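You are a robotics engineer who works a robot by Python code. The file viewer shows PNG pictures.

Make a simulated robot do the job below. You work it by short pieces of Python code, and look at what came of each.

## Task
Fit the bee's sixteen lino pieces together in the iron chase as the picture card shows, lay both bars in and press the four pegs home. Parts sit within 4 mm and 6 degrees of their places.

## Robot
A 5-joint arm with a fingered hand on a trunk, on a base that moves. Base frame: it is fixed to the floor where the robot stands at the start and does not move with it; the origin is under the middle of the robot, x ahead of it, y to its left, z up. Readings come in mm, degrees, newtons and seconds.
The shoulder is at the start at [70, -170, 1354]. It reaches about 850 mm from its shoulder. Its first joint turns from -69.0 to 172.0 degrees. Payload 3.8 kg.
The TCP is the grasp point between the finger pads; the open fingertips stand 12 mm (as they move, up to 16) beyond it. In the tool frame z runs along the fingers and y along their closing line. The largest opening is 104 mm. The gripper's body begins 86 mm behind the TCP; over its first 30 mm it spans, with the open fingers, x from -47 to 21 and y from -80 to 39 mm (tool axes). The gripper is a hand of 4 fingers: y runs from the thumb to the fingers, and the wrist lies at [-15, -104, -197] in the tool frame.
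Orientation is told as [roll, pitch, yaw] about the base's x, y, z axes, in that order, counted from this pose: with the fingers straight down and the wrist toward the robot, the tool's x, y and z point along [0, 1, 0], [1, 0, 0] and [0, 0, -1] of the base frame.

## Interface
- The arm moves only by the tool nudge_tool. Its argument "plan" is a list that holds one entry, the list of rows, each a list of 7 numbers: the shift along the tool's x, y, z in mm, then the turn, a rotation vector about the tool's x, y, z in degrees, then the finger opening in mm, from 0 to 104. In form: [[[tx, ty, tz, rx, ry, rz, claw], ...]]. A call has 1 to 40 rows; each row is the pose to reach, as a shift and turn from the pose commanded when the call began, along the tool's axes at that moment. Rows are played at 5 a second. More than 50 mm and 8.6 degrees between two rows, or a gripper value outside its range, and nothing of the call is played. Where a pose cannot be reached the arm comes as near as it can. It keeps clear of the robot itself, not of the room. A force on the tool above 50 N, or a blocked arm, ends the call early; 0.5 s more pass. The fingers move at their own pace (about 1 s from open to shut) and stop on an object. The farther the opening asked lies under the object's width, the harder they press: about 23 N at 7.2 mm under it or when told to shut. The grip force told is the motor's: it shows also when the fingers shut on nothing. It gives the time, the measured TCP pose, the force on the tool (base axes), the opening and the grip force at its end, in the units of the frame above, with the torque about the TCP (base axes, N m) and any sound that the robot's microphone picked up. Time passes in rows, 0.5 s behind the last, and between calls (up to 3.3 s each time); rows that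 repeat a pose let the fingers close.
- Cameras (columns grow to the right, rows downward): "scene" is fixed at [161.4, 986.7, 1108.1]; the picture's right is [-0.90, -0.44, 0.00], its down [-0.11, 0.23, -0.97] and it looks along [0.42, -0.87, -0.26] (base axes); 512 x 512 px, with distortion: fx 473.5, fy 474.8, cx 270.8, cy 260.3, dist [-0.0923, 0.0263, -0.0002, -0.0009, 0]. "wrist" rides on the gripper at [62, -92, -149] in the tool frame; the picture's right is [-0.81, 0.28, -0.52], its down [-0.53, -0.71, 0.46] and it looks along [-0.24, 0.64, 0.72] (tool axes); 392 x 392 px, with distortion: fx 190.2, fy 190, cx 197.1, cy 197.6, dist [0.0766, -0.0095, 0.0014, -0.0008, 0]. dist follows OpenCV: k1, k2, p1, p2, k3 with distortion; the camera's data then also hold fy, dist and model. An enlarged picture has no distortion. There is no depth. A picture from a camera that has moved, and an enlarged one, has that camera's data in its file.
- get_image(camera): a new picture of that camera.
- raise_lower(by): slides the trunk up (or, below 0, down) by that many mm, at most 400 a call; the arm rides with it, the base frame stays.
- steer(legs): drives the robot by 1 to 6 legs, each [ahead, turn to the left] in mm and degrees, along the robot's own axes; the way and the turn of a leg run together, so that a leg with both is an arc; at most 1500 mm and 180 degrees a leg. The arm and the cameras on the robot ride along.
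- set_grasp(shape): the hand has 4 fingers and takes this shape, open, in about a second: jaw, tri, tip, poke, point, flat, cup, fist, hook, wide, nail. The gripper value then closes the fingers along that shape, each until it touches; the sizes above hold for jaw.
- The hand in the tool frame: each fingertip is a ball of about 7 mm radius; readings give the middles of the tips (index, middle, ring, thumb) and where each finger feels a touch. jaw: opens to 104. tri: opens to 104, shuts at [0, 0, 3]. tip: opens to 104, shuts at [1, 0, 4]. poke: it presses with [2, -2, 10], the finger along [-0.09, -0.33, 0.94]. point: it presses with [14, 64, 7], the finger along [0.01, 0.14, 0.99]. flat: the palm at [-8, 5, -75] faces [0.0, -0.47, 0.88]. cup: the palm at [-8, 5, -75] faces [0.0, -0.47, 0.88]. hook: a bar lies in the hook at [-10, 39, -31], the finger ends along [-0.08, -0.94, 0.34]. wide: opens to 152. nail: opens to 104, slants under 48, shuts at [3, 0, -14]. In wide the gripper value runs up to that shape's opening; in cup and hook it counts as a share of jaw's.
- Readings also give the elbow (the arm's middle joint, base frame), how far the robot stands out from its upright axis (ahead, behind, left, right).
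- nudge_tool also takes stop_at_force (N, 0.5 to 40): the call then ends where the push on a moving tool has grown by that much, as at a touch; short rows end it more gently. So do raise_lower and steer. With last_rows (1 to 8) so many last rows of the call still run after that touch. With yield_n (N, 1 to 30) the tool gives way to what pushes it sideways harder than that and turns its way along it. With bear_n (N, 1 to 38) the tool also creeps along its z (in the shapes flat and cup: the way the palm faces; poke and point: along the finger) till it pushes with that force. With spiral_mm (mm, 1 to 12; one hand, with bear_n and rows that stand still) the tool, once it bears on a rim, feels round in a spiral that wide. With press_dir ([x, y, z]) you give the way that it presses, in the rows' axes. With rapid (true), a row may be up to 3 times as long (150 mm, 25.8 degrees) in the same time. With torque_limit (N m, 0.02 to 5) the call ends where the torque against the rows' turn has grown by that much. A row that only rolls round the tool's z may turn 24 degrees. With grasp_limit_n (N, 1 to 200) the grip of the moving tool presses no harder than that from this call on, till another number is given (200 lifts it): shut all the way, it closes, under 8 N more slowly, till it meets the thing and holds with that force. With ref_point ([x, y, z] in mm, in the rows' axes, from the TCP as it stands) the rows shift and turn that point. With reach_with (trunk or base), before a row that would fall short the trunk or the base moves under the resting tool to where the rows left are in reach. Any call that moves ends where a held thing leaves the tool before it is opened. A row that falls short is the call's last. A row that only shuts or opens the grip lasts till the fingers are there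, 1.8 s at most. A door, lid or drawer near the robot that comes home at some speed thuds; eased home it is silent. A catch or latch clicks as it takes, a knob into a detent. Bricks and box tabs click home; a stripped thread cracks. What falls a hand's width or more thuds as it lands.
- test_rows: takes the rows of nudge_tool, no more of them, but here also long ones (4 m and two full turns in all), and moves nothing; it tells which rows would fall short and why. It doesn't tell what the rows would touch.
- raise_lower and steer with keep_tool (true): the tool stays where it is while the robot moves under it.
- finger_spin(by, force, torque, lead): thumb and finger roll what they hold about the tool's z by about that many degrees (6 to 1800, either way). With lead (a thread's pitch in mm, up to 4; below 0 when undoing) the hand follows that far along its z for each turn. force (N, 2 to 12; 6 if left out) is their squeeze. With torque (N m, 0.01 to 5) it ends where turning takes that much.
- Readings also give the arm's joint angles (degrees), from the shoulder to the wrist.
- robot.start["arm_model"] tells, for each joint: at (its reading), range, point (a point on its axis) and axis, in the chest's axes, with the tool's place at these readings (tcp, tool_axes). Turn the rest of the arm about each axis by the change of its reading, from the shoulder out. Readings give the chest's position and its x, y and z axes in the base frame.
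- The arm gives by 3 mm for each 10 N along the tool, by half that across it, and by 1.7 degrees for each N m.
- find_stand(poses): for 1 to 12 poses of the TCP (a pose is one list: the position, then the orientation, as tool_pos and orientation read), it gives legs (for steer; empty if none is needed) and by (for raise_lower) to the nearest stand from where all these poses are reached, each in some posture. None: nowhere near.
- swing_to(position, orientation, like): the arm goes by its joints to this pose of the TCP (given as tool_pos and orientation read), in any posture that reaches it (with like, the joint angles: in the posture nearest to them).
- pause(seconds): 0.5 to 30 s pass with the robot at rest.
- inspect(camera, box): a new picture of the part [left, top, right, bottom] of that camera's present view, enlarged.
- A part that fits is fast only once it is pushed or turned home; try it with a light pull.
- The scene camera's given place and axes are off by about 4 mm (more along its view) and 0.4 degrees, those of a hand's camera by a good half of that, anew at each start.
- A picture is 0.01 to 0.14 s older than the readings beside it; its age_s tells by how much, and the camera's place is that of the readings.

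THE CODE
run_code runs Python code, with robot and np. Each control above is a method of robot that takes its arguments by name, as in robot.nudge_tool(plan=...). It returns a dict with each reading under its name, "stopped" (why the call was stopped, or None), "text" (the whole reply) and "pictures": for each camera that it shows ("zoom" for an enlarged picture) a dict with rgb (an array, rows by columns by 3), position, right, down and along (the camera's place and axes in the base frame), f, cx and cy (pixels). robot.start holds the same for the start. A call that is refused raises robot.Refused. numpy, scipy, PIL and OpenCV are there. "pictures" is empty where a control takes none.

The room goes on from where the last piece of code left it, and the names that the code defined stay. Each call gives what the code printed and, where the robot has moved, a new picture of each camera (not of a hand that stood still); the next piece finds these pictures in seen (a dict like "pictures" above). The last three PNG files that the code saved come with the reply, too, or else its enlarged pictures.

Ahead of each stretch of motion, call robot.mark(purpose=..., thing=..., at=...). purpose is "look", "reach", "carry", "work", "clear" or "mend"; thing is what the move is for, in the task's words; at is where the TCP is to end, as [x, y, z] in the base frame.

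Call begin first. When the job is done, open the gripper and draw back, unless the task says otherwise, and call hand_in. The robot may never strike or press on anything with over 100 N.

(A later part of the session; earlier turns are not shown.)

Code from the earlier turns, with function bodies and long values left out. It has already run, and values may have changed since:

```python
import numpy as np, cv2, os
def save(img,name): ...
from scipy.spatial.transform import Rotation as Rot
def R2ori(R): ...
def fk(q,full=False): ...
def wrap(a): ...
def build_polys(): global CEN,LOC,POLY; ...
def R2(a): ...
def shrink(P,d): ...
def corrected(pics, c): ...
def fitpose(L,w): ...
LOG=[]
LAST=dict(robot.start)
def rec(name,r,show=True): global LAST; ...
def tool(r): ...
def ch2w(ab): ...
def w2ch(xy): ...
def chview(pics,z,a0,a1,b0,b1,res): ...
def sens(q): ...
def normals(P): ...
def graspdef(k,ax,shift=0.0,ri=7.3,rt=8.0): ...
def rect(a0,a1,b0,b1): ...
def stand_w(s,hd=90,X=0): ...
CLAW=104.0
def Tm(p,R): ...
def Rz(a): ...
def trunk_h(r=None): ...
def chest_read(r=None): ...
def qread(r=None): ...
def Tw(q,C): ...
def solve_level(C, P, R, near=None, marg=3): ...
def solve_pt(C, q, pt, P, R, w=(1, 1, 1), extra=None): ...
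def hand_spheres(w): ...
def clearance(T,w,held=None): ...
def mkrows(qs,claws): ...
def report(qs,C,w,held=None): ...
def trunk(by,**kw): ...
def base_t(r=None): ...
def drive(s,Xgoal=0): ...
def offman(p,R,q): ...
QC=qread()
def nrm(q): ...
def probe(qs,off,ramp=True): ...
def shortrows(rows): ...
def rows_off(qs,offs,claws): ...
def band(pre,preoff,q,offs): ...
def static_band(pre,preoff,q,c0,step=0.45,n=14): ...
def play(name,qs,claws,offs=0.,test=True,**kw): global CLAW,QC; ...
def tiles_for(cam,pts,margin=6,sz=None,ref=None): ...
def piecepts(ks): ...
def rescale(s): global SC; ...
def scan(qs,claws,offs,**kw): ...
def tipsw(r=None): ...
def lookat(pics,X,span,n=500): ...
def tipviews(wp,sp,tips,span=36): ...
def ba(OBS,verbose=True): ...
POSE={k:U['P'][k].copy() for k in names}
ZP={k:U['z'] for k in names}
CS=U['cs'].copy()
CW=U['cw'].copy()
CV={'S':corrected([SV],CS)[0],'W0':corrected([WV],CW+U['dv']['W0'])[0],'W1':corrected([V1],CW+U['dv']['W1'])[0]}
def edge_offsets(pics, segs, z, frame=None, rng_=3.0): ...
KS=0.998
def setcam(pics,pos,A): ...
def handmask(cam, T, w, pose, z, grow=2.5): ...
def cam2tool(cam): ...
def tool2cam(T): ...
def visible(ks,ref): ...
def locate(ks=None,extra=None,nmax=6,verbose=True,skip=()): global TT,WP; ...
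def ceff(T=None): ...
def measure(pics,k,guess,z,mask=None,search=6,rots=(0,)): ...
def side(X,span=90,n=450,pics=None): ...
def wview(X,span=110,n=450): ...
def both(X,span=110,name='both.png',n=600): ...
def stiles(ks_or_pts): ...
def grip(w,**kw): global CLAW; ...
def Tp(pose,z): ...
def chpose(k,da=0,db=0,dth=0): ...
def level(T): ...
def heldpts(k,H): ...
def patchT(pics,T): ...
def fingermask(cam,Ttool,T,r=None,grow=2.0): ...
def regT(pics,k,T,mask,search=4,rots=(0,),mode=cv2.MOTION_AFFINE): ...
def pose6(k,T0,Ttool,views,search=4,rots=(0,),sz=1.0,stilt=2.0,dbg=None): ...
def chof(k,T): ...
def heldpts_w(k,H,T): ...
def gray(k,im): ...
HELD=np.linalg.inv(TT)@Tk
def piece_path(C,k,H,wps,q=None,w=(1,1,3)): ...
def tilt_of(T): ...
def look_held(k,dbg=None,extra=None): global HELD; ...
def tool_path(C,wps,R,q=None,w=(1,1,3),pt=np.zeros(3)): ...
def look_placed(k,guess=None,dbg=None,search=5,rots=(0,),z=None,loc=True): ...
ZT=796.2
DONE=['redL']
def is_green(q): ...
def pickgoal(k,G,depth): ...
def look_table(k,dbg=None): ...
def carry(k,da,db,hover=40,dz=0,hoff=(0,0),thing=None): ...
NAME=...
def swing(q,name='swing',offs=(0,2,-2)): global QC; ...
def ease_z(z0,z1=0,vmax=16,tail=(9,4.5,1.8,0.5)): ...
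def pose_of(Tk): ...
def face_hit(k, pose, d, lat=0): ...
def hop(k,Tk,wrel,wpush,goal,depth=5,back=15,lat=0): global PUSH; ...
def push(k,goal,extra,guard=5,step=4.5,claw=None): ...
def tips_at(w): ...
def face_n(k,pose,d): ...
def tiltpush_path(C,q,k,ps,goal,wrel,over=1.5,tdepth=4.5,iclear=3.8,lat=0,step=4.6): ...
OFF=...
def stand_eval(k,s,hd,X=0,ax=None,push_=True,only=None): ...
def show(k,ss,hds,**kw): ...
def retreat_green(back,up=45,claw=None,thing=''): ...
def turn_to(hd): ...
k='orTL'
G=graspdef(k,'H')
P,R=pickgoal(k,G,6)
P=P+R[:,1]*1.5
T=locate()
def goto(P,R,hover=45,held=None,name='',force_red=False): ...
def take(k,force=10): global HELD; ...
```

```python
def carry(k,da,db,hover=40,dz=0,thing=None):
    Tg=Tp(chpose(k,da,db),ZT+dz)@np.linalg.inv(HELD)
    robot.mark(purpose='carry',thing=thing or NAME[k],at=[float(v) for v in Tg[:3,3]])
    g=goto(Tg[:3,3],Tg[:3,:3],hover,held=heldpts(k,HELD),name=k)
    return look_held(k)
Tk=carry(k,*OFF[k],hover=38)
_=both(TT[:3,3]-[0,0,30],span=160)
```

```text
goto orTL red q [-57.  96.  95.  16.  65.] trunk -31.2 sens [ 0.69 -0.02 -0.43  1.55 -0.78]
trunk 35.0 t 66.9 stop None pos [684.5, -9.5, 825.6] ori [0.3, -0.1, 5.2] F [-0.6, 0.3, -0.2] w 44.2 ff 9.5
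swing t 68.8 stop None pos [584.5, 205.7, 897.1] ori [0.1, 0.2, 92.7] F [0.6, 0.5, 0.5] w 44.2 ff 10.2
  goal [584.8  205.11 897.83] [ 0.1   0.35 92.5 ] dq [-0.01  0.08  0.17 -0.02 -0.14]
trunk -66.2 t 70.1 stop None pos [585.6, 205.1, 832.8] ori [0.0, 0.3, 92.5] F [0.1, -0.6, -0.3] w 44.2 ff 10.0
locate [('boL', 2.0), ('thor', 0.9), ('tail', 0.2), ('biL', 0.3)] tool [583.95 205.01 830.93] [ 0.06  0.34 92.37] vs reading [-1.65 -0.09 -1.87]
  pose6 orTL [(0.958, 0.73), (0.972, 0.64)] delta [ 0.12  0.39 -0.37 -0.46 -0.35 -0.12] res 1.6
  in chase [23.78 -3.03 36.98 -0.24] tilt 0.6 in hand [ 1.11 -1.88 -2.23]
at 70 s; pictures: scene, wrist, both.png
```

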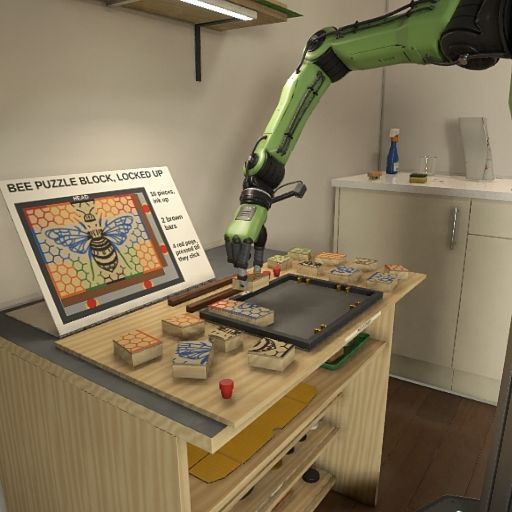

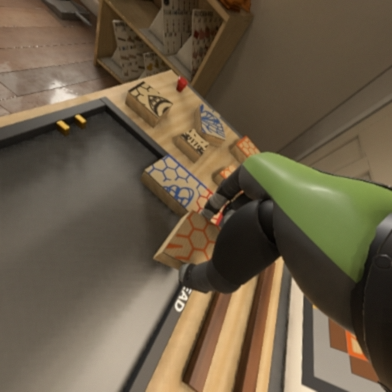

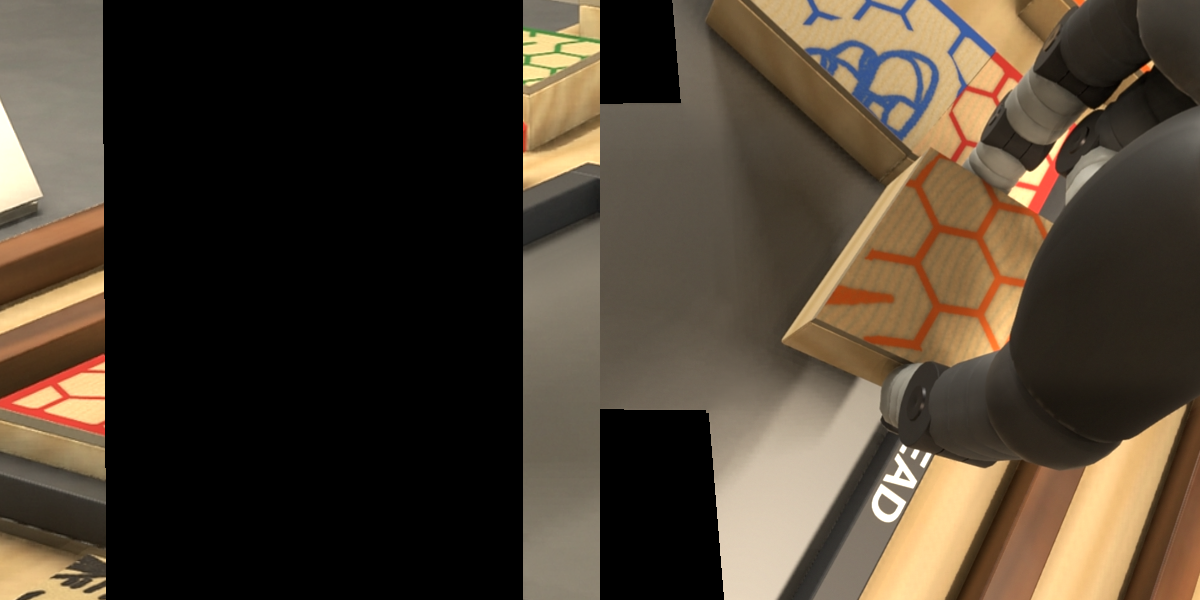

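```python
def side(X,span=90,n=450,pics=None):
    c=CV['S'];pts=[np.array(X)+c['right']*a*span/2+c['down']*b*span/2 for a in(-1,-.5,0,.5,1) for b in(-1,-.5,0,.5,1)]
    return lookat(corrected(tiles_for('scene',pts,margin=4),CS),np.array(X,float),span,n)
def wview(X,span=110,n=450):
    ref=robot.get_image(camera='wrist')['pictures']['wrist'];g=np.linspace(-1,1,6)
    pts=[np.array(X)+ref['right']*a*span*.55+ref['down']*b*span*.55 for a in g for b in g]
    return lookat(corrected(tiles_for('wrist',pts,margin=4,ref=ref),CW),np.array(X,float),span,n)
def survey(ks=None,upd=True,img=None):
    ks=ks or DONE;sp=stiles(piecepts(ks));Tt=Tm(*tool(LAST));out=[]
    for k_ in ks:
        T0=Tp(POSE[k_],ZT);m=fingermask(sp[0],Tt,T0,grow=3)
        try: cc,fr,L,Xs,im,valid=regT(sp,k_,T0,m,search=4,mode=cv2.MOTION_EUCLIDEAN)
        except Exception: out.append('%s fail'%k_);continue
        p,_=fitpose(L*KS,Xs);c=chof(k_,Tp(p,ZT))
        out.append('%s(%.1f,%.1f,%.1f|%.2f)'%(k_,c[0],c[1],c[3],cc))
        if upd and cc>0.93 and fr>0.5: POSE[k_]=p;ZP[k_]=ZT
    print('survey',' '.join(out))
    if img:
        B=(-20,300,-230,20,3.5);sp=stiles(np.c_[ch2w([[a,b] for a in range(-20,301,40) for b in range(-230,21,25)]),np.full(99,ZT)])
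        save(chview(sp,ZT,*B)*1.2,img)
survey()
r=trunk(-chof(k,Tk)[2]-0.2,stop_at_force=5)
Tk=look_held(k)
C=ceff();goal=chpose(k,0,0.3)
print(LAST['fingertips'],G['w'])
qs,ang=tiltpush_path(C,QC,k,pose_of(Tk),goal,G['w']+7);print(ang)
print(static_band([],[],QC,0))
_=both(TT[:3,3],span=140)
```

```text
survey redL(-0.2,-0.3,0.5|0.99) boL(0.2,-0.2,1.0|0.99)
trunk -37.2 t 73.0 stop None pos [585.5, 205.8, 794.6] ori [0.0, 0.3, 92.5] F [-0.7, 0.5, 1.9] w 43.9 ff 9.9
  skip orTR 0.21 1.0
locate [('boL', 0.6), ('thor', 0.7), ('tail', 0.4), ('biL', 0.3)] tool [584.91 205.36 793.58] [ 0.09  0.3  92.45] vs reading [-0.59 -0.44 -1.02]
  pose6 orTL [(0.959, 0.72), (0.977, 0.65)] delta [ 0.07 -0.19  0.47  0.38  0.33 -0.1 ] res 1.3
  in chase [23.47 -2.03  0.09 -0.26] tilt 0.0 in hand [ 1.05 -2.08 -2.7 ]
[[-0.3, 27.3, 4.1], [-8.5, -2.9, -59.3], [-25.2, -4.9, -65.7], [0.4, -32.2, 3.1]] 51.67524127833097
[[ -1.77   0.34  -0.24  -0.     0.  ]
 [ -5.82   1.1   -0.86  -0.     0.  ]
 [ -9.77   2.01  -1.74  -0.     0.  ]
 [-12.36   2.66  -2.43  -0.     0.  ]
 [-12.96   2.9   -2.68  -0.     0.  ]
 [-12.99   2.13  -2.    -0.     0.  ]
 [-13.01   1.34  -1.28  -0.     0.  ]
 [-13.03   0.51  -0.49  -0.     0.  ]
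 [-13.03  -0.37   0.36   0.     0.  ]
 [-13.02  -1.28   1.28   0.     0.  ]
 [-13.    -2.26   2.27   0.01   0.  ]
 [-12.99  -2.62   2.64   0.01   0.  ]]
(-2.475, 2.475)
at 73 s; pictures: scene, wrist, both.png
```

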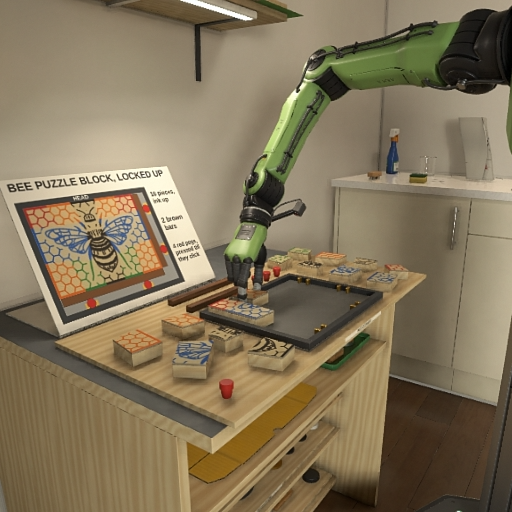

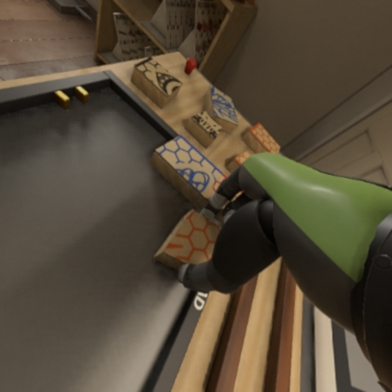

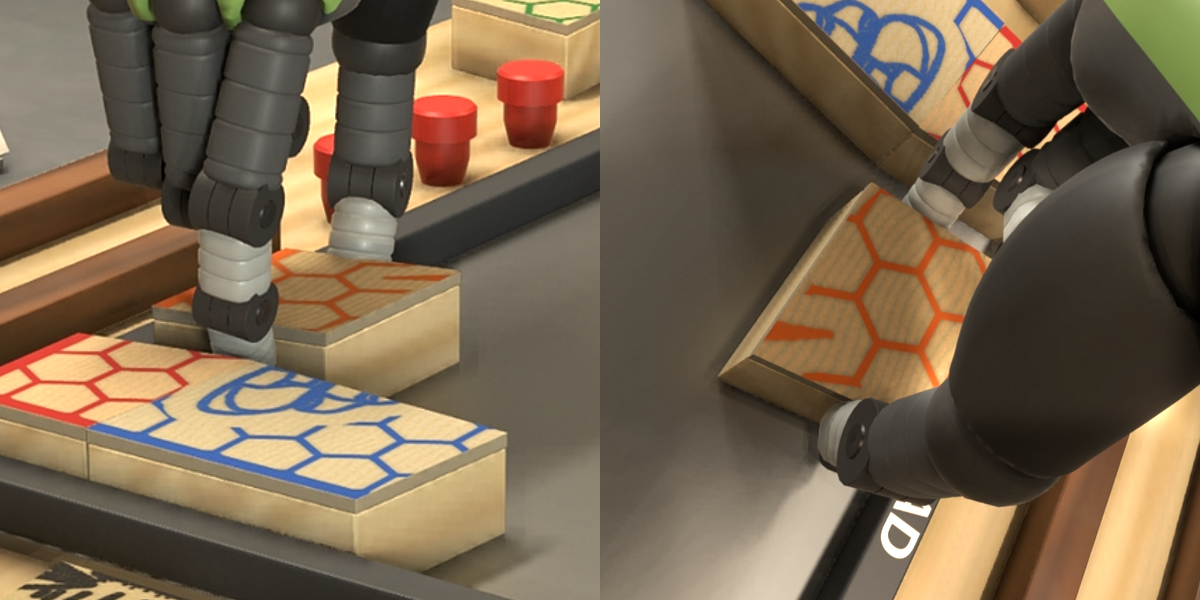

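```python
def play_safe(name,qs,claws,**kw):
    lo,hi=static_band([],[],QC,0);c=0 if np.isnan(lo+hi) else (lo+hi)/2
    if abs(c)<0.5:c=0
    else: print('  band centre',c)
    return play(name,qs,claws,c*np.minimum(1,(np.arange(len(qs)))/2),**kw)
def release_push(k,Tk,goal,over=2.0,wrel=None,guard=5,**kw):
    wrel=wrel or G['w']+5
    C=ceff();qs,ang=tiltpush_path(C,QC,k,pose_of(Tk),goal,wrel,over=over,**kw)
    print('  angles',ang[[4,-1],:3].round(1).tolist(),'err',np.abs(ang[:,3:]).max().round(2))
    assert np.abs(ang[:,1]).max()<14 and np.abs(ang[:,3:]).max()<0.7
    robot.mark(purpose='work',thing=NAME[k],at=[float(v) for v in Tw(qs[-1],C)[:3,3]])
    r=play_safe('release+push',np.r_[[QC],qs],wrel,stop_at_force=guard);print('  tips',r['fingertips'][0],r['fingertips'][3],r.get('touch'))
    if k not in DONE: DONE.append(k)
    return look_placed(k,goal,search=7,rots=(-4,0,4))
Tk=release_push(k,Tk,goal)
survey()
_=both(TT[:3,3],span=140)
```

```text
angles [[-13.3, 2.9, -2.8], [-13.4, -2.5, 2.6]] err 0.01
release+push t 76.7 stop None pos [583.6, 230.2, 803.9] ori [-2.0, -13.2, 90.1] F [0.1, -0.6, 0.0] w 58.3 ff 0.1
  dq [-0.02  0.2   0.06 -0.37  0.43]
  tips [0.2, 34.8, 4.1] [-0.1, -36.1, 2.9] [None, None, None, [-0.8, -31.0, 5.5]]
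  skip biL 0.94 1.0
locate [('boL', 0.8), ('thor', 0.4), ('tail', 0.5)] tool [583.32 229.59 803.  ] [ -2.18 -13.17  90.24] vs reading [-0.28 -0.61 -0.9 ]
  pose6 orTL [(0.853, 0.7), (0.98, 0.67)] delta [-1.57  0.75  0.02  0.07 -0.03 -0.75] res 0.0
  placed orTL [-0.5  -1.37  0.02 -0.75] tilt 0.1
survey redL(-0.4,-0.0,-0.1|0.99) boL(0.0,-0.4,0.7|0.99) orTL(-0.5,-1.3,-0.9|0.98)
at 77 s; pictures: scene, wrist, both.png
```

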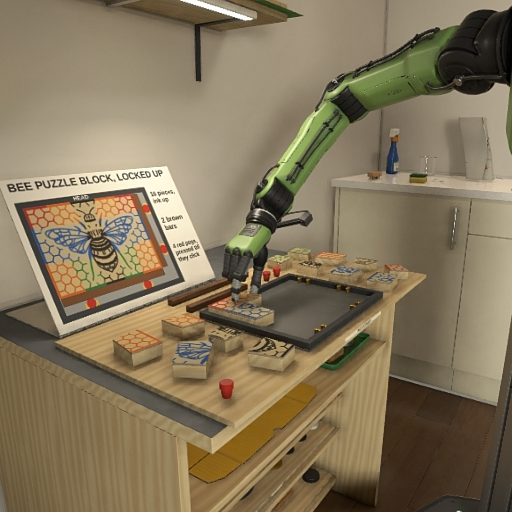

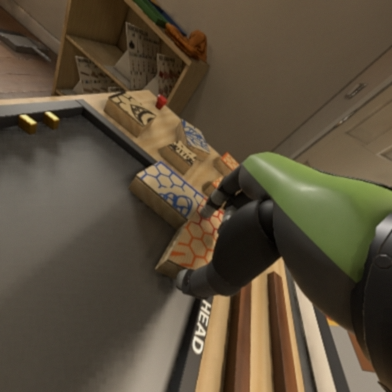

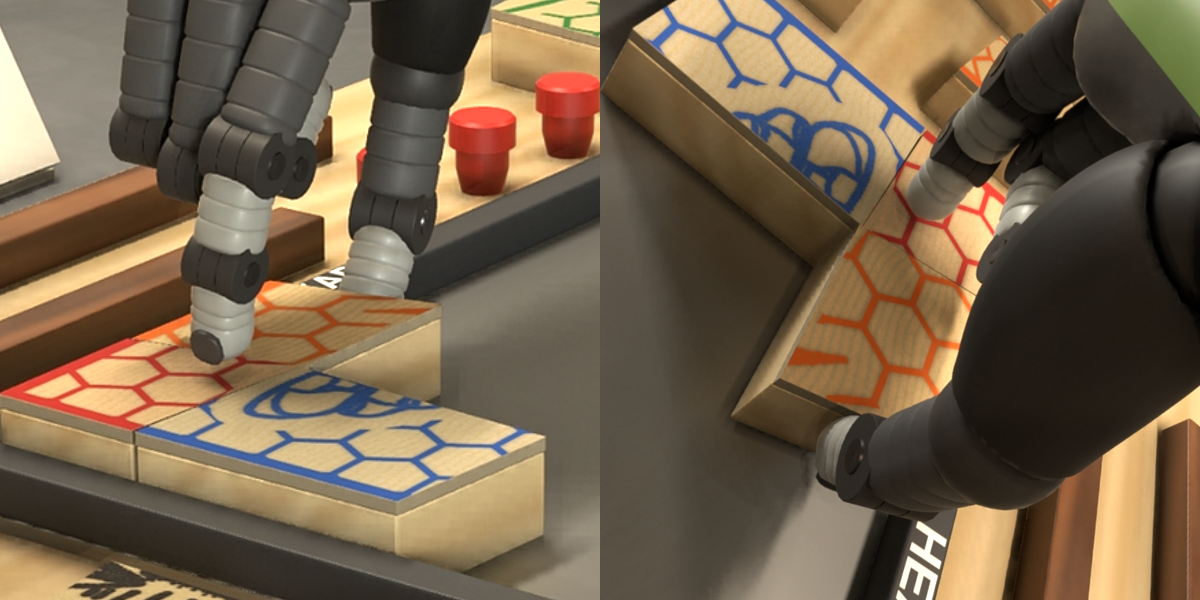

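```python
def polysep(A,B):
    return max(max(min(n@x for x in B)-d for n,d in normals(A)),max(min(n@x for x in A)-d for n,d in normals(B)))
WALLS=[rect(-12,297,0,12),rect(-12,0,-225,12),rect(285,297,-225,12),rect(-12,297,-225,-213.3)]
LUGS=[rect(a-3,a+3,-213.3,-202.2) for a in (45.3,67.3,185.3,207.3)]+[rect(274,285,b-3,b+3) for b in (-29.7,-51.7,-129.7,-151.7)]
def chpoly(k,pose): return w2ch(shrink(LOC[k]*KS,0.2)@R2(pose[2]).T+pose[:2])
def obst(k): return [chpoly(j,POSE[j]) for j in DONE if j!=k and np.linalg.norm(CEN[j]-CEN[k])<130]
def sep(k,da,db,O): 
    A=chpoly(k,chpose(k,da,db));return min(polysep(A,B) for B in O)
def nest(k):
    O=obst(k)+WALLS[:2];best=None
    for da in np.arange(-3,5,0.25):
        for db in np.arange(1,-6,-0.25):
            if best and da-db>=best[0]: break
            if sep(k,da,db,O)>=-0.15: best=(da-db,da,db);break
    return best[1],best[2]
def plan_offset(k,ax,gap=22.5,side_=1.8):
    O=obst(k);na,nb=nest(k)
    if ax=='H':
        da=na+gap/abs(normals(LOC[k])[3][0][0]);db=nb
        while sep(k,da,db,O+WALLS[:1])<side_: db-=0.2
    else:
        db=nb-gap/abs(normals(LOC[k])[0][0][1]);da=na-6
        while sep(k,da,db,O+WALLS[1:2])<side_: da+=0.2
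    print('  nest',(na,nb),'set-down',(round(da,1),round(db,1)),'to walls/lugs',round(sep(k,da,db,WALLS[2:]+LUGS),1))
    return (na,nb),(da,db)
def descend_green(P,R,claw=None):
    C=ceff();P0=TT[:3,3];zs=ease_z(P0[2]-P[2],0,vmax=15,tail=(7,2.5,0.6))
    wp=[np.r_[P[:2]+(P0[:2]-P[:2])*np.clip((z-15)/(P0[2]-P[2]-15),0,1),P[2]+z] for z in zs]
    qs=tool_path(C,wp,R);T=Tw(qs[-1],C);print('  end tilt',R2ori(T[:3,:3]))
    return play('down',qs,CLAW if claw is None else claw)
k='biL';G=graspdef(k,'H');P,R=pickgoal(k,G,6)
NEST,OFF[k]=plan_offset(k,'H')
robot.mark(purpose='clear',thing=NAME['orTL'],at=[float(v) for v in TT[:3,3]+[0,0,120]])
grip(66)
b=base_t();e=stand_eval(k,b[1],90,b[0]);print(e['pick'],sens(e['pick'][0]),e['place'])
trunk(e['pick'][1]-trunk_h())
robot.mark(purpose='reach',thing=NAME[k],at=[float(v) for v in P])
turn_to(90)
g=goto(P,R,35,name=k)
T=locate();print(P-T[:3,3],R2ori(R));survey()
```

```text
nest (np.float64(0.0), np.float64(-1.5)) set-down (np.float64(22.5), np.float64(-3.7)) to walls/lugs 74.7
grip t 77.2 stop None pos [583.4, 230.6, 804.0] ori [-2.1, -13.1, 90.2] F [-1.2, -0.2, 0.5] w 66.3 ff 0.1
  tips [0.3, 39.4, 4.1] [0.4, -40.4, 2.7] touch None
(array([-14.06,  35.44,  88.91, -56.85,  69.21]), np.float64(1359.3347678137868)) [  0.02   1.3  -17.07  -5.92   4.34] (array([-49.7 ,  44.92,  73.16,  11.99,  49.4 ]), np.float64(1420.6225744657866))
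trunk 121.3 t 79.2 stop None pos [583.5, 228.8, 924.5] ori [-2.1, -13.2, 90.1] F [-1.1, 0.8, 0.6] w 66.1 ff 0.1
steer t 81.0 stop None pos [505.0, 458.7, 926.2] ori [-2.0, -13.2, 115.1] F [-0.3, 0.3, 0.9] w 66.1 ff 0.0
  base [  3.11 167.    89.85]
goto biL green q [-14.  35.  89. -57.  69.] trunk -0.3 sens [  0.04   1.3  -17.03  -6.04   4.42]
swing t 84.2 stop None pos [541.6, 463.3, 826.0] ori [-0.5, -1.8, 26.5] F [-0.1, 0.1, -0.7] w 66.1 ff 0.1
  goal [542.83 462.78 825.64] [-0.62 -1.94 26.47] dq [-0.17  0.09  0.35 -0.1   0.08]
locate [('biL', 0.3), ('thor', 0.4), ('redL', 0.2)] tool [542.88 462.67 825.64] [-0.54 -1.85 26.53] vs reading [ 1.28 -0.63 -0.36]
[ -0.05   0.11 -35.35] [ 0.    0.   26.51]
survey redL(-0.3,-0.2,-0.4|0.99) boL(-0.3,-0.7,0.3|0.99) orTL(-0.7,-1.6,-0.3|0.98)
at 84 s; pictures: scene, wrist, 798_zoom.png, 799_zoom.png, 800_zoom.png
```

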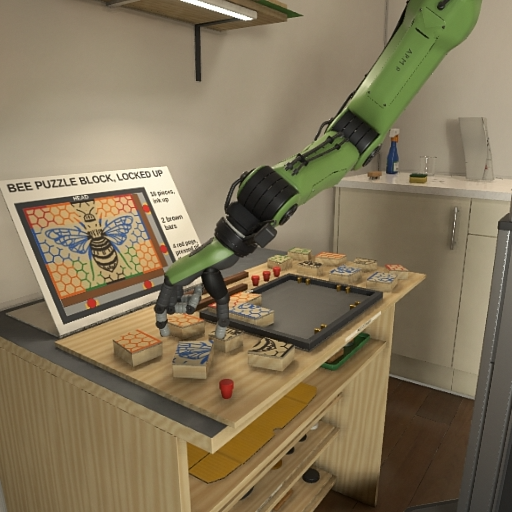

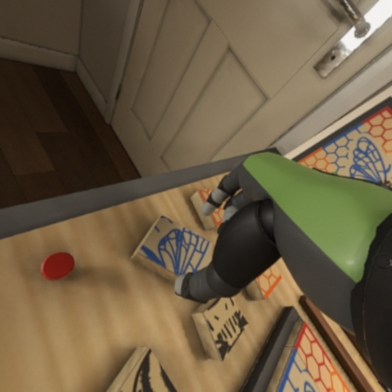

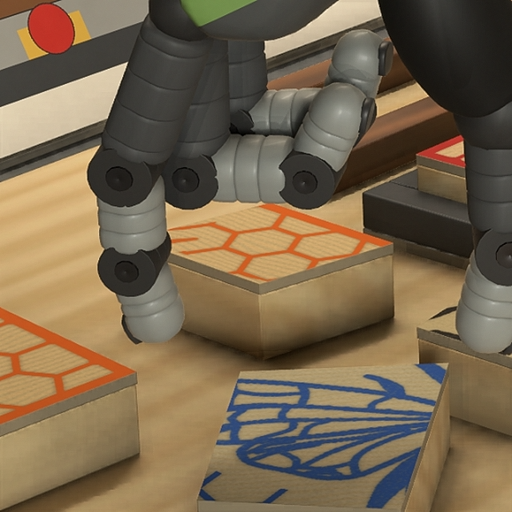

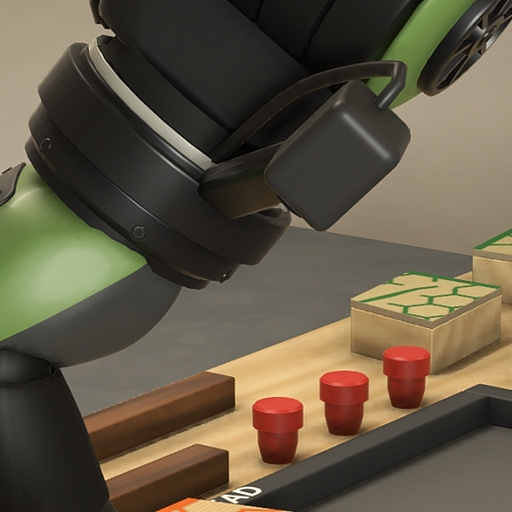

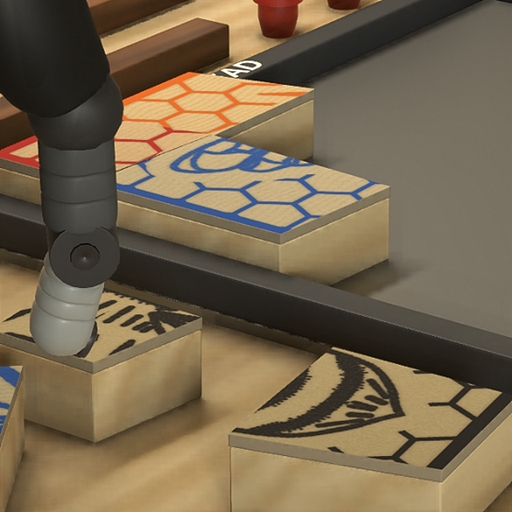

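```python
descend_green(P,R)
take(k)
NEST,OFF[k]=plan_offset(k,'H')
Tk=carry(k,*OFF[k],hover=42)
```

```text
end tilt [ 0.05  0.13 26.52]
down t 85.6 stop None pos [542.8, 463.4, 790.3] ori [0.2, 0.2, 26.5] F [-0.2, -1.1, -0.5] w 66.1 ff 0.1
  dq [ 0.05 -0.08 -0.31  0.28 -0.01]
grip t 87.3 stop None pos [542.9, 463.6, 790.8] ori [0.1, 0.0, 26.5] F [-0.8, 0.0, 0.3] w 44.2 ff 10.1
  tips [-0.1, 29.0, 3.7] [0.1, -31.0, 3.6] touch [[-0.6, 23.8, 4.0], None, None, [0.4, -26.1, 2.9]]
locate [('thor', 0.5), ('redL', 0.3)] tool [542.96 463.36 789.06] [ 0.09  0.06 26.6 ] vs reading [ 0.06 -0.24 -1.74]
  pose6 biL [(0.995, 0.6), (0.993, 0.92)] delta [-0.81 -0.5  -0.02 -0.11  0.02 -0.31] res 0.7
  in hand [-0.53 -1.79 -3.01] tilt 0.1
  nest (np.float64(-0.5), np.float64(-1.5)) set-down (np.float64(22.0), np.float64(-3.7)) to walls/lugs 74.7
goto biL red q [-50.  46.  74.  12.  50.] trunk 97.7 sens [ 0.5  -0.35  4.85  4.58 -3.15]
trunk 97.7 t 89.0 stop None pos [543.1, 465.2, 885.9] ori [0.0, 0.1, 26.5] F [-0.9, -0.1, -0.1] w 44.3 ff 9.8
swing t 91.2 stop None pos [525.7, 214.5, 835.3] ori [0.4, -0.2, 76.2] F [0.6, 1.1, 0.3] w 44.3 ff 9.6
  goal [526.11 214.75 835.48] [ 0.18 -0.01 75.96] dq [-0.16  0.23 -0.27  0.75  0.2 ]
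  skip boL 0.89 0.65
locate [('tail', 0.3), ('thor', 0.2)] tool [526.18 214.28 834.44] [ 0.4  -0.17 76.19] vs reading [ 0.48 -0.22 -0.86]
  pose6 biL [(0.996, 0.6), (0.973, 0.72)] delta [-0.17 -0.1  -0.31  0.08  0.04  0.36] res 0.9
  in chase [22.22 -1.64 40.93  0.6 ] tilt 0.4 in hand [-0.39 -1.93 -2.7 ]
at 91 s; pictures: scene, wrist, 834_zoom.png, 835_zoom.png, 836_zoom.png
```

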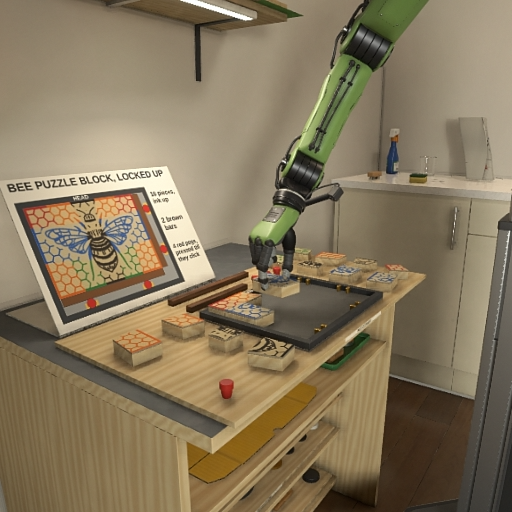

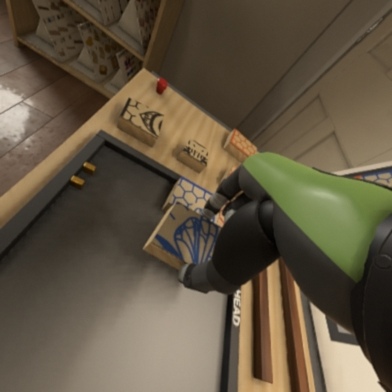

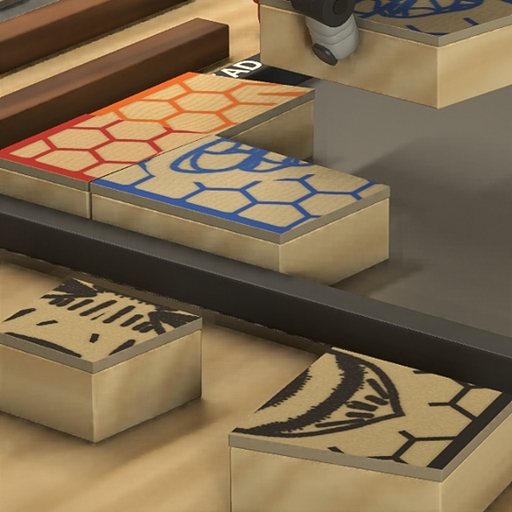

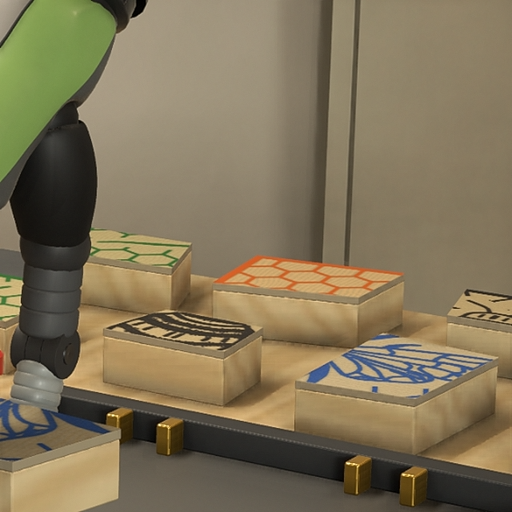

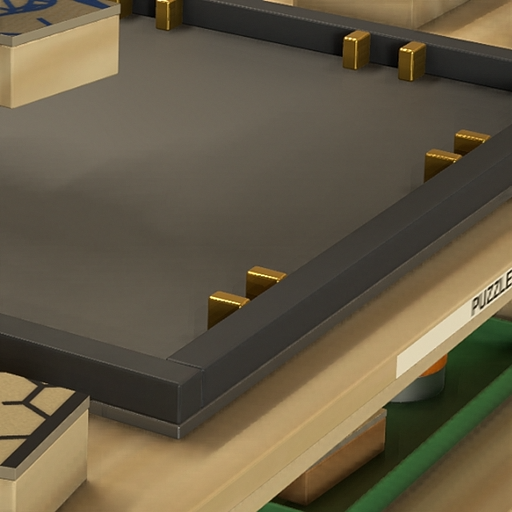

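```python
CPLAN=None
def swing(q,name='swing',offs=(0,2,-2),C=None):
    global QC
    if C is None: C=chest_read()
    like=[float(v) for v in (q[0],q[1],0,q[2],0,q[3],q[4])]
    p,R=fk(q);n=nrm(q)[:3];err=None
    for o in offs:
        T=C@Tm(p+n*o,R)
        try:
            r=robot.swing_to(position=[float(v) for v in T[:3,3]],orientation=[float(v) for v in R2ori(T[:3,:3])],like=like)
        except robot.Refused as e:
            err=e;continue
        rec(name,r);print('  goal',T[:3,3],R2ori(T[:3,:3]),'dq',qread()-q);QC=qread();return r
    raise err
def chest_avg():
    # mean of the chest readings since the base last moved
    xs=[]
    for n_,r_ in LOG[::-1]:
        xs.append(r_['chest position'][:2])
        if n_=='steer': break
    C=chest_read();C[:2,3]=np.mean(xs,0);C[2,3]-=0.6;return C
def goto(P,R,hover=45,held=None,name='',force_red=False):
    P=np.array(P,float);C=chest_avg();q,dh=solve_level(C,P,R)
    green=is_green(q) and not force_red
    up=dh if green else dh+hover
    print('goto',name,'green' if green else 'red','q',q.round(),'trunk',round(up,1),'sens',sens(q))
    assert trunk_h()+up<1485
    def Cz(z): C2=C.copy();C2[2,3]+=z;return C2
    def cand(hv): return solve_pt(Cz(dh),q,np.zeros(3),P+[0,0,hv],R,(1,1,3))
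    def low(qh,z):
        cl=np.array([clearance(Tw(q_,Cz(z)),CLAW if held is None else LAST['gripper_width'],held) for q_ in QC+np.linspace(0,1,16)[:,None]*(qh-QC)]);return cl.min(0)
    raised=0;pre=max(up,0) if up>3 else 0
    if green:
        while low(cand(hover+60),pre)[0]<ZT+8: pre+=5
        hvs=[h for h in (hover,hover+12,hover+25,hover+40,hover+60) if low(cand(h),pre)[0]>ZT+6 and low(cand(h),pre)[1]>20]
        assert hvs,'path too low'
        if pre>3: trunk(pre);raised=pre
        for h in hvs:
            try: swing(cand(h),offs=(0,),C=Cz(raised));break
            except robot.Refused as e: print('  hover',h,e)
        else: raise Exception('no swing')
    else:
        while low(q,pre)[0]<ZT+8: pre+=5
        assert low(q,pre)[1]>20
        if pre>3: trunk(pre);raised=pre
        swing(q,C=Cz(raised))
    rest=up-raised
    if rest<-3 and (green or rest<-30): trunk(rest)
    return green
def correct_red(P,R,claw=None):
    C=ceff();q,dh=solve_level(C,P,R,QC);n=max(2,int(np.ceil(np.linalg.norm(fk(q)[0]-fk(QC)[0])/6)))
    qs=QC+np.linspace(0,1,n+1)[1:,None]*(q-QC);play_safe('trim',qs,CLAW if claw is None else claw);return dh
def set_down_red(k,Tk,off,tol=(1.5,0.9),dz=-0.2):
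    c=chof(k,Tk)
    if abs(c[0]-off[0])>tol[0] or abs(c[1]-off[1])>tol[1] or abs(c[3])>1.5:
        Tg=Tp(chpose(k,*off),ZT)@np.linalg.inv(HELD);correct_red(Tg[:3,3],Tg[:3,:3]);Tk=look_held(k);c=chof(k,Tk)
    s=sep(k,c[0],c[1],obst(k)+WALLS+LUGS);print('  clearance',round(s,1));assert s>0.6
    trunk(-c[2]+dz,stop_at_force=5)
    return look_held(k)
def release_push(k,Tk,goal,over=2.0,wrel=None,guard=5,wnext=None,**kw):
    wrel=wrel or G['w']+5
    C=ceff();qs,ang=tiltpush_path(C,QC,k,pose_of(Tk),goal,wrel,over=over,**kw)
    print('  angles',ang[[4,-1],:3].round(1).tolist(),'err',np.abs(ang[:,3:]).max().round(2))
    assert np.abs(ang[:,1]).max()<14 and np.abs(ang[:,3:]).max()<0.7
    robot.mark(purpose='work',thing=NAME[k],at=[float(v) for v in Tw(qs[-1],C)[:3,3]])
    r=play_safe('release+push',np.r_[[QC],qs],wrel,stop_at_force=guard);print('  tips',r['fingertips'][0],r['fingertips'][3],r.get('touch'))
    if k not in DONE: DONE.append(k)
    return look_placed(k,goal,search=7,rots=(-4,0,4))
Tk=set_down_red(k,Tk,OFF[k])
goal=chpose(k,NEST[0],NEST[1]+1.5)
Tk=release_push(k,Tk,goal,over=2.5)
survey(img='top.png')
```

```text
trim t 91.9 stop None pos [523.5, 215.3, 832.8] ori [0.1, 0.2, 75.8] F [0.7, 0.2, -0.9] w 44.3 ff 9.7
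  dq [-0.15  0.2   0.46 -0.42  0.01]
  skip boL 0.91 0.6
locate [('tail', 0.3), ('thor', 0.2)] tool [523.43 215.12 832.63] [ 0.08  0.24 75.71] vs reading [-0.07 -0.18 -0.17]
  pose6 biL [(0.996, 0.6), (0.976, 0.72)] delta [ 0.04  0.04 -0.09  0.02 -0.01 -0.03] res 0.9
  in chase [21.74 -4.48 39.06  0.09] tilt 0.2 in hand [-0.43 -1.88 -2.62]
  clearance 2.6
trunk -39.3 t 95.0 stop None pos [522.9, 215.6, 793.0] ori [-0.1, 0.0, 75.4] F [0.6, -0.1, 0.1] w 43.8 ff 9.7
locate [('boL', 0.5), ('tail', 0.2), ('thor', 0.3)] tool [522.7  215.05 793.45] [-0.12 -0.   75.5 ] vs reading [-0.2  -0.55  0.45]
  pose6 biL [(0.995, 0.61), (0.983, 0.71)] delta [ 0.52 -0.14  0.12  0.03  0.19  1.13] res 0.8
  in chase [21.98 -4.66 -0.01  1.02] tilt 0.1 in hand [-0.97 -1.89 -2.74]
  angles [[-13.1, 5.4, -8.6], [-13.2, 4.5, -7.1]] err 0.03
release+push t 98.7 stop None pos [526.7, 239.0, 802.0] ori [4.2, -13.3, 82.1] F [0.1, -0.6, 0.6] w 57.7 ff 0.1
  dq [-0.05 -0.07 -0.22  0.16  0.32]
  tips [-0.5, 35.0, 4.2] [-0.5, -37.1, 2.6] [None, None, None, [-1.2, -30.5, 5.7]]
locate [('boL', 0.3), ('thor', 0.3), ('tail', 0.3)] tool [526.7  239.01 801.71] [  4.12 -13.17  82.17] vs reading [-0.    0.01 -0.29]
  pose6 biL [(0.994, 0.62), (0.985, 0.72)] delta [-1.18  0.14  0.05 -0.03 -0.05  0.24] res 0.7
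  placed biL [-0.46 -1.19  0.05  0.24] tilt 0.1
survey redL(-0.3,-0.2,-0.4|0.99) boL(-0.3,-0.7,0.3|0.99) orTL(-0.6,-1.5,-0.2|0.99) biL(-0.8,-1.5,0.2|0.99)
at 99 s; pictures: scene, wrist, top.png
```

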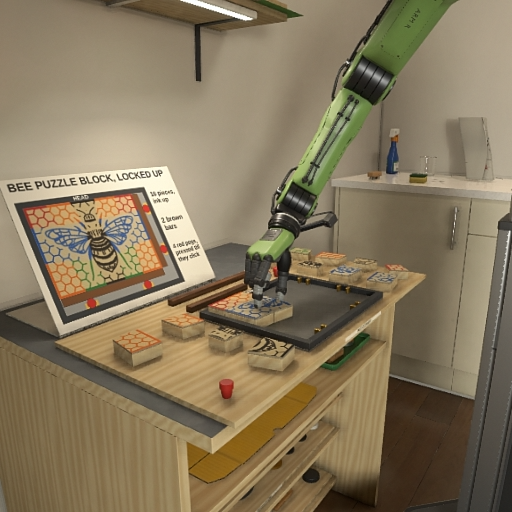

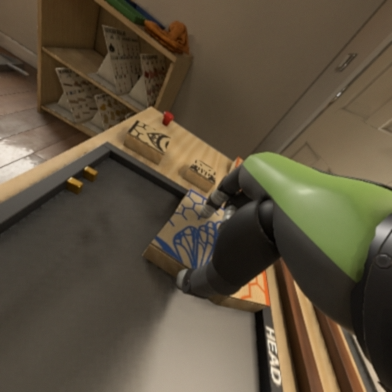

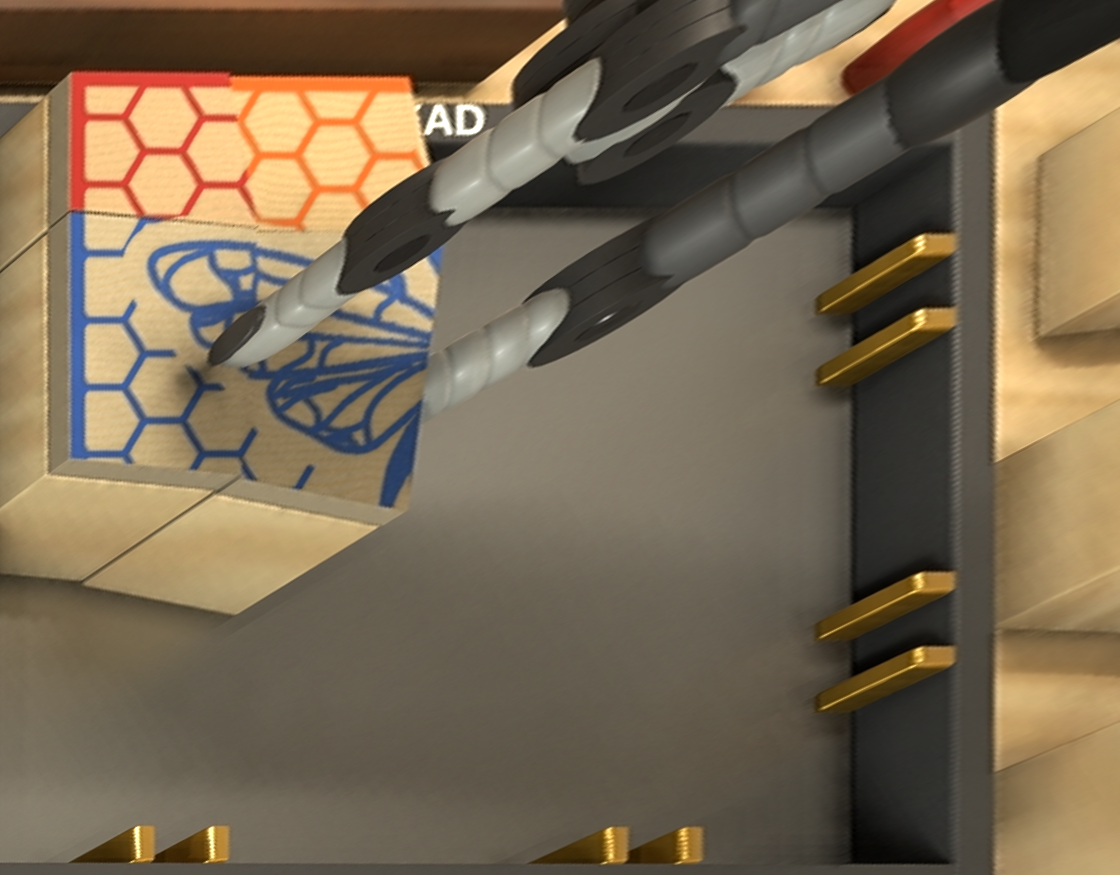

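```python
def retreat_arm(claw,thing,up=48,back=2.0,maxrot=16):
    C=ceff();T0=TT;tt=np.array(LAST['fingertips'][3]);t0=T0[:3,:3]@tt+T0[:3,3];b=-T0[:3,1].copy();b[2]=0;b*=back/np.linalg.norm(b)
    wp=[t0+b+[0,0,1.5]]+[t0+b+[0,0,up*s] for s in (.2,.48,.76,.94,1)]
    qs=tool_path(C,wp,T0[:3,:3],pt=tt,w=(1,1,1))
    rot=[np.degrees(Rot.from_matrix(T0[:3,:3].T@Tw(q_,C)[:3,:3]).magnitude()) for q_ in qs]
    low=[clearance(Tw(q_,C),claw)[0] for q_ in qs];print('  retreat rot',np.round(rot),'low',np.round(low))
    if max(rot)>maxrot or low[-1]<ZT+22 or np.diff(np.r_[0,rot]).max()>6: return False
    robot.mark(purpose='clear',thing=thing,at=[float(v) for v in Tw(qs[-1],C)[:3,3]])
    play_safe('retreat',qs,[CLAW]*2+[claw]*4);return True
def leave(thing,claw,hnext):
    up=hnext-trunk_h()
    if up<40 and retreat_arm(claw,thing): return
    robot.mark(purpose='clear',thing=thing,at=[float(v) for v in TT[:3,3]+[0,0,max(up,45)]])
    grip(max(claw,CLAW+4));trunk(max(up,45))
def fetch(k,ax,s=None,hd=90,prev=None,depth=6,wopen=14,shift=0,legs=None):
    global G,P,R
    G=graspdef(k,ax,shift);P,R=pickgoal(k,G,depth);b=base_t()
    bw=stand_w(b[1] if s is None else s,hd,b[0]);C=Tm([bw[0],bw[1],1354],Rz(bw[2]));q,dh=solve_level(C,P,R)
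    hn=1354+dh+(0 if is_green(q) else 30)
    if prev: leave(NAME.get(prev,prev),round(G['w']+wopen),hn)
    robot.mark(purpose='reach',thing=NAME[k],at=[float(v) for v in P])
    move_base(s,hd)
    g=goto(P,R,35 if is_green(q) else 30,name=k)
    T=locate();print('  to go',P-T[:3,3],'yaw',wrap(R2ori(R)[2]-R2ori(T[:3,:3])[2]).round(1));return g
def move_base(s,hd,Xgoal=0):
    X,Y,h0=base_t();legs=[]
    if s is not None and abs(s-Y)>25:
        d=s-Y;want=90+np.clip(np.degrees((X-Xgoal)/500)*np.sign(d),-2.5,2.5)
        if abs(h0-90)>5: legs=[[0.,want-h0],[d,0.]]
        else: legs=[[d,want-h0]]
        if abs(hd-90)>3: legs.append([0.,hd-want])
    elif abs(hd-h0)>3: legs=[[0.,hd-h0]]
    if legs:
        r=rec('steer',robot.steer(legs=[[float(a),float(b)] for a,b in legs]));print('  base',base_t())
def grab(k,g,force=10):
    if g: descend_green(P,R)
    else:
        e=(P-TT[:3,3])@R
        if abs(e[0])>2 or abs(e[1])>2.5 or abs(wrap(R2ori(R)[2]-R2ori(TT[:3,:3])[2]))>2: correct_red(P,R);locate()
        trunk(P[2]-TT[2,3],stop_at_force=5)
    take(k,force)
for s in (-250,-275,-300): e=stand_eval('head',s,90,3,only='pick');print(s,e,sens(e['pick'][0]))
k='head';g=fetch(k,'H',-275,prev='biL')
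```

```text
-250 {'pick': (array([-48.62,  49.03, 112.92, -75.76, 123.95]), np.float64(1325.3869686356943))} [ -0.39   1.03 -11.84   5.02  -3.03]
-275 {'pick': (array([-42.5 ,  45.86, 110.14, -77.11, 118.44]), np.float64(1332.6852020463848))} [ -0.21   1.03 -12.06   3.81  -2.25]
-300 {'pick': (array([-37.03,  43.54, 107.81, -78.68, 113.95]), np.float64(1335.9293387201678))} [ -0.06   1.05 -12.26   2.84  -1.63]
  retreat rot [0. 2. 4. 7. 8. 9.] low [783. 791. 805. 818. 827. 830.]
retreat t 100.2 stop None pos [525.2, 240.2, 847.4] ori [10.3, -9.0, 86.4] F [0.1, 0.6, 1.1] w 61.1 ff 0.1
  dq [-0.19  0.35  0.87 -1.14  0.15]
steer t 102.7 stop None pos [456.8, -186.6, 848.5] ori [10.3, -9.3, 86.7] F [-0.9, -0.2, -0.2] w 61.1 ff 0.1
  base [   4.01 -270.12   90.18]
goto head green q [-44.  46. 111. -77. 120.] trunk -84.2 sens [ -0.24   1.03 -11.99   4.07  -2.42]
swing t 106.2 stop None pos [450.9, -160.6, 911.2] ori [1.3, -2.6, -8.1] F [-0.2, 0.1, 0.5] w 61.1 ff 0.1
  goal [ 451.12 -160.41  909.48] [ 1.09 -2.73 -7.98] dq [-1.14  0.67  0.3   0.61  1.17]
trunk -84.2 t 107.7 stop None pos [450.9, -160.3, 826.6] ori [1.1, -2.6, -7.9] F [-0.2, -0.3, 0.9] w 61.1 ff 0.1
locate [('redR', 0.6), ('biR', 0.2), ('head', 0.1), ('abd', 0.2), ('orBL', 0.2), ('grL', 0.2)] tool [ 450.38 -161.15  825.08] [ 1.12 -2.53 -7.94] vs reading [-0.52 -0.85 -1.52]
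  to go [  0.74   0.74 -34.79] yaw -0.1
at 108 s; pictures: scene, wrist, 920_zoom.png, 921_zoom.png, 922_zoom.png
```

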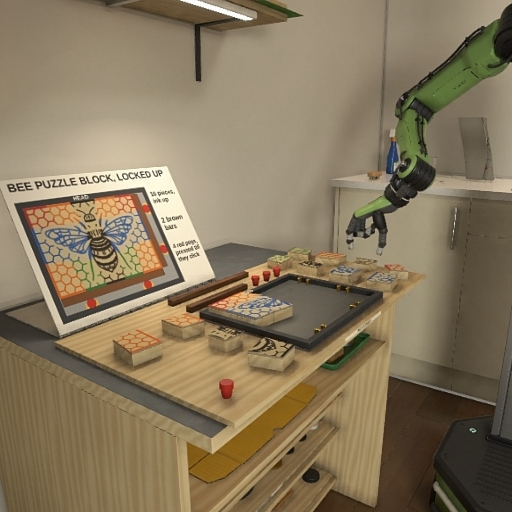

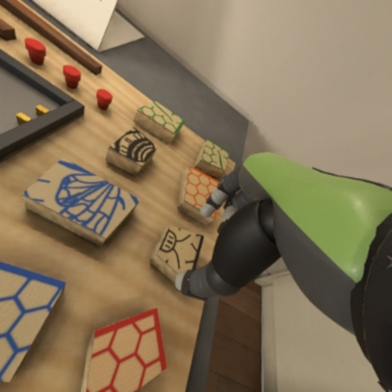

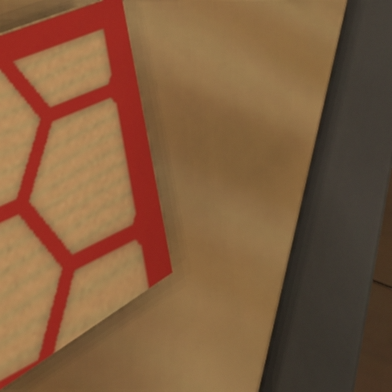

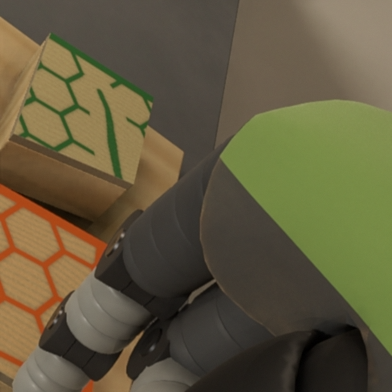

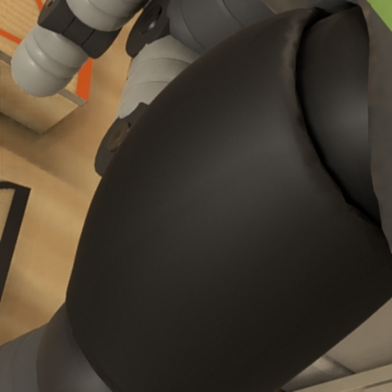

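```python
def carry(k,off,s=None,hd=90,hover=42,dz=0):
    Tg=Tp(chpose(k,*off),ZT+dz)@np.linalg.inv(HELD);b=base_t()
    robot.mark(purpose='carry',thing=NAME[k],at=[float(v) for v in Tg[:3,3]])
    if (s is not None and abs(s-b[1])>25) or abs(hd-b[2])>3:
        bw=stand_w(b[1] if s is None else s,hd,b[0]);C=Tm([bw[0],bw[1],1354],Rz(bw[2]));q,dh=solve_level(C,Tg[:3,3],Tg[:3,:3])
        hn=1354+dh+(0 if is_green(q) else hover+8)
        trunk(max(hn-trunk_h(),52));move_base(s,hd)
    g=goto(Tg[:3,3],Tg[:3,:3],hover,held=heldpts(k,HELD),name=k)
    return g,look_held(k)
grab(k,g)
print(LAST['fingertips'],LAST['touch'])
survey()
NEST,OFF[k]=plan_offset(k,'H')
g,Tk=carry(k,OFF[k],100)
```

```text
end tilt [-0.02  0.05 -8.03]
down t 109.3 stop None pos [452.2, -160.1, 790.8] ori [-0.2, -0.2, -8.1] F [-0.1, 0.3, -0.4] w 61.1 ff 0.0
  dq [ 0.45 -0.22 -0.26 -0.35 -0.5 ]
grip t 111.0 stop None pos [452.2, -160.3, 790.7] ori [-0.2, -0.2, -8.1] F [-0.4, 0.9, -0.5] w 40.8 ff 9.4
  tips [0.6, 26.0, 3.6] [-0.1, -30.2, 3.6] touch [[-0.6, 21.6, 4.3], None, None, [-1.3, -25.0, 3.0]]
locate [('redR', 0.7), ('biR', 0.3), ('abd', 0.1), ('orBL', 0.2), ('grL', 0.2), ('grR', 0.4)] tool [ 452.53 -159.84  790.75] [-0.18 -0.15 -8.11] vs reading [0.33 0.46 0.05]
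  pose6 head [(0.975, 0.68), (0.967, 0.87)] delta [-0.52 -0.35  0.39  0.03  0.1  -0.4 ] res 1.0
  in hand [-1.19 -1.76 -1.73] tilt 0.1
[[0.6, 26.0, 3.6], [-9.4, -2.8, -52.6], [-24.7, -7.1, -60.6], [-0.1, -30.2, 3.6]] [[-0.6, 21.6, 4.3], None, None, [-1.3, -25.0, 3.0]]
survey redL(-0.3,-0.2,-0.4|0.99) boL(-0.4,-0.7,-0.0|0.99) orTL(-0.6,-1.5,-0.2|0.99) biL(-1.0,-1.7,-0.1|0.99)
  nest (np.float64(-1.5), np.float64(0.5)) set-down (np.float64(21.6), np.float64(-1.5)) to walls/lugs 100.9
trunk 91.5 t 112.5 stop None pos [453.6, -157.6, 883.3] ori [-0.1, -0.3, -8.0] F [-0.3, 0.0, -0.7] w 40.7 ff 10.1
steer t 115.1 stop None pos [506.7, 209.3, 882.8] ori [0.0, -0.3, -7.8] F [0.9, 0.5, -1.0] w 40.7 ff 10.1
  base [  1.71 104.26  90.32]
goto head red q [-53.  56.  68.  22.  56.] trunk -3.8 sens [ 0.38 -0.45  2.73  3.56 -2.24]
trunk 5.0 t 115.9 stop None pos [506.8, 210.5, 887.2] ori [-0.1, -0.3, -7.8] F [0.6, 0.0, 0.2] w 40.7 ff 10.1
Traceback (most recent call last):
  File "code67", line 9, in carry
    g=goto(Tg[:3,3],Tg[:3,:3],hover,held=heldpts(k,HELD),name=k)
  File "code65", line 47, in goto
    swing(q,C=Cz(raised))
    ~~~~~^^^^^^^^^^^^^^^^
  File "code65", line 15, in swing
    raise err
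  File "code65", line 11, in swing
    r=robot.swing_to(position=[float(v) for v in T[:3,3]],orientation=[float(v) for v in R2ori(T[:3,:3])],like=like)
Refused: it found no way there; nothing moved
at 116 s; pictures: scene, wrist, 951_zoom.png, 952_zoom.png, 953_zoom.png
```

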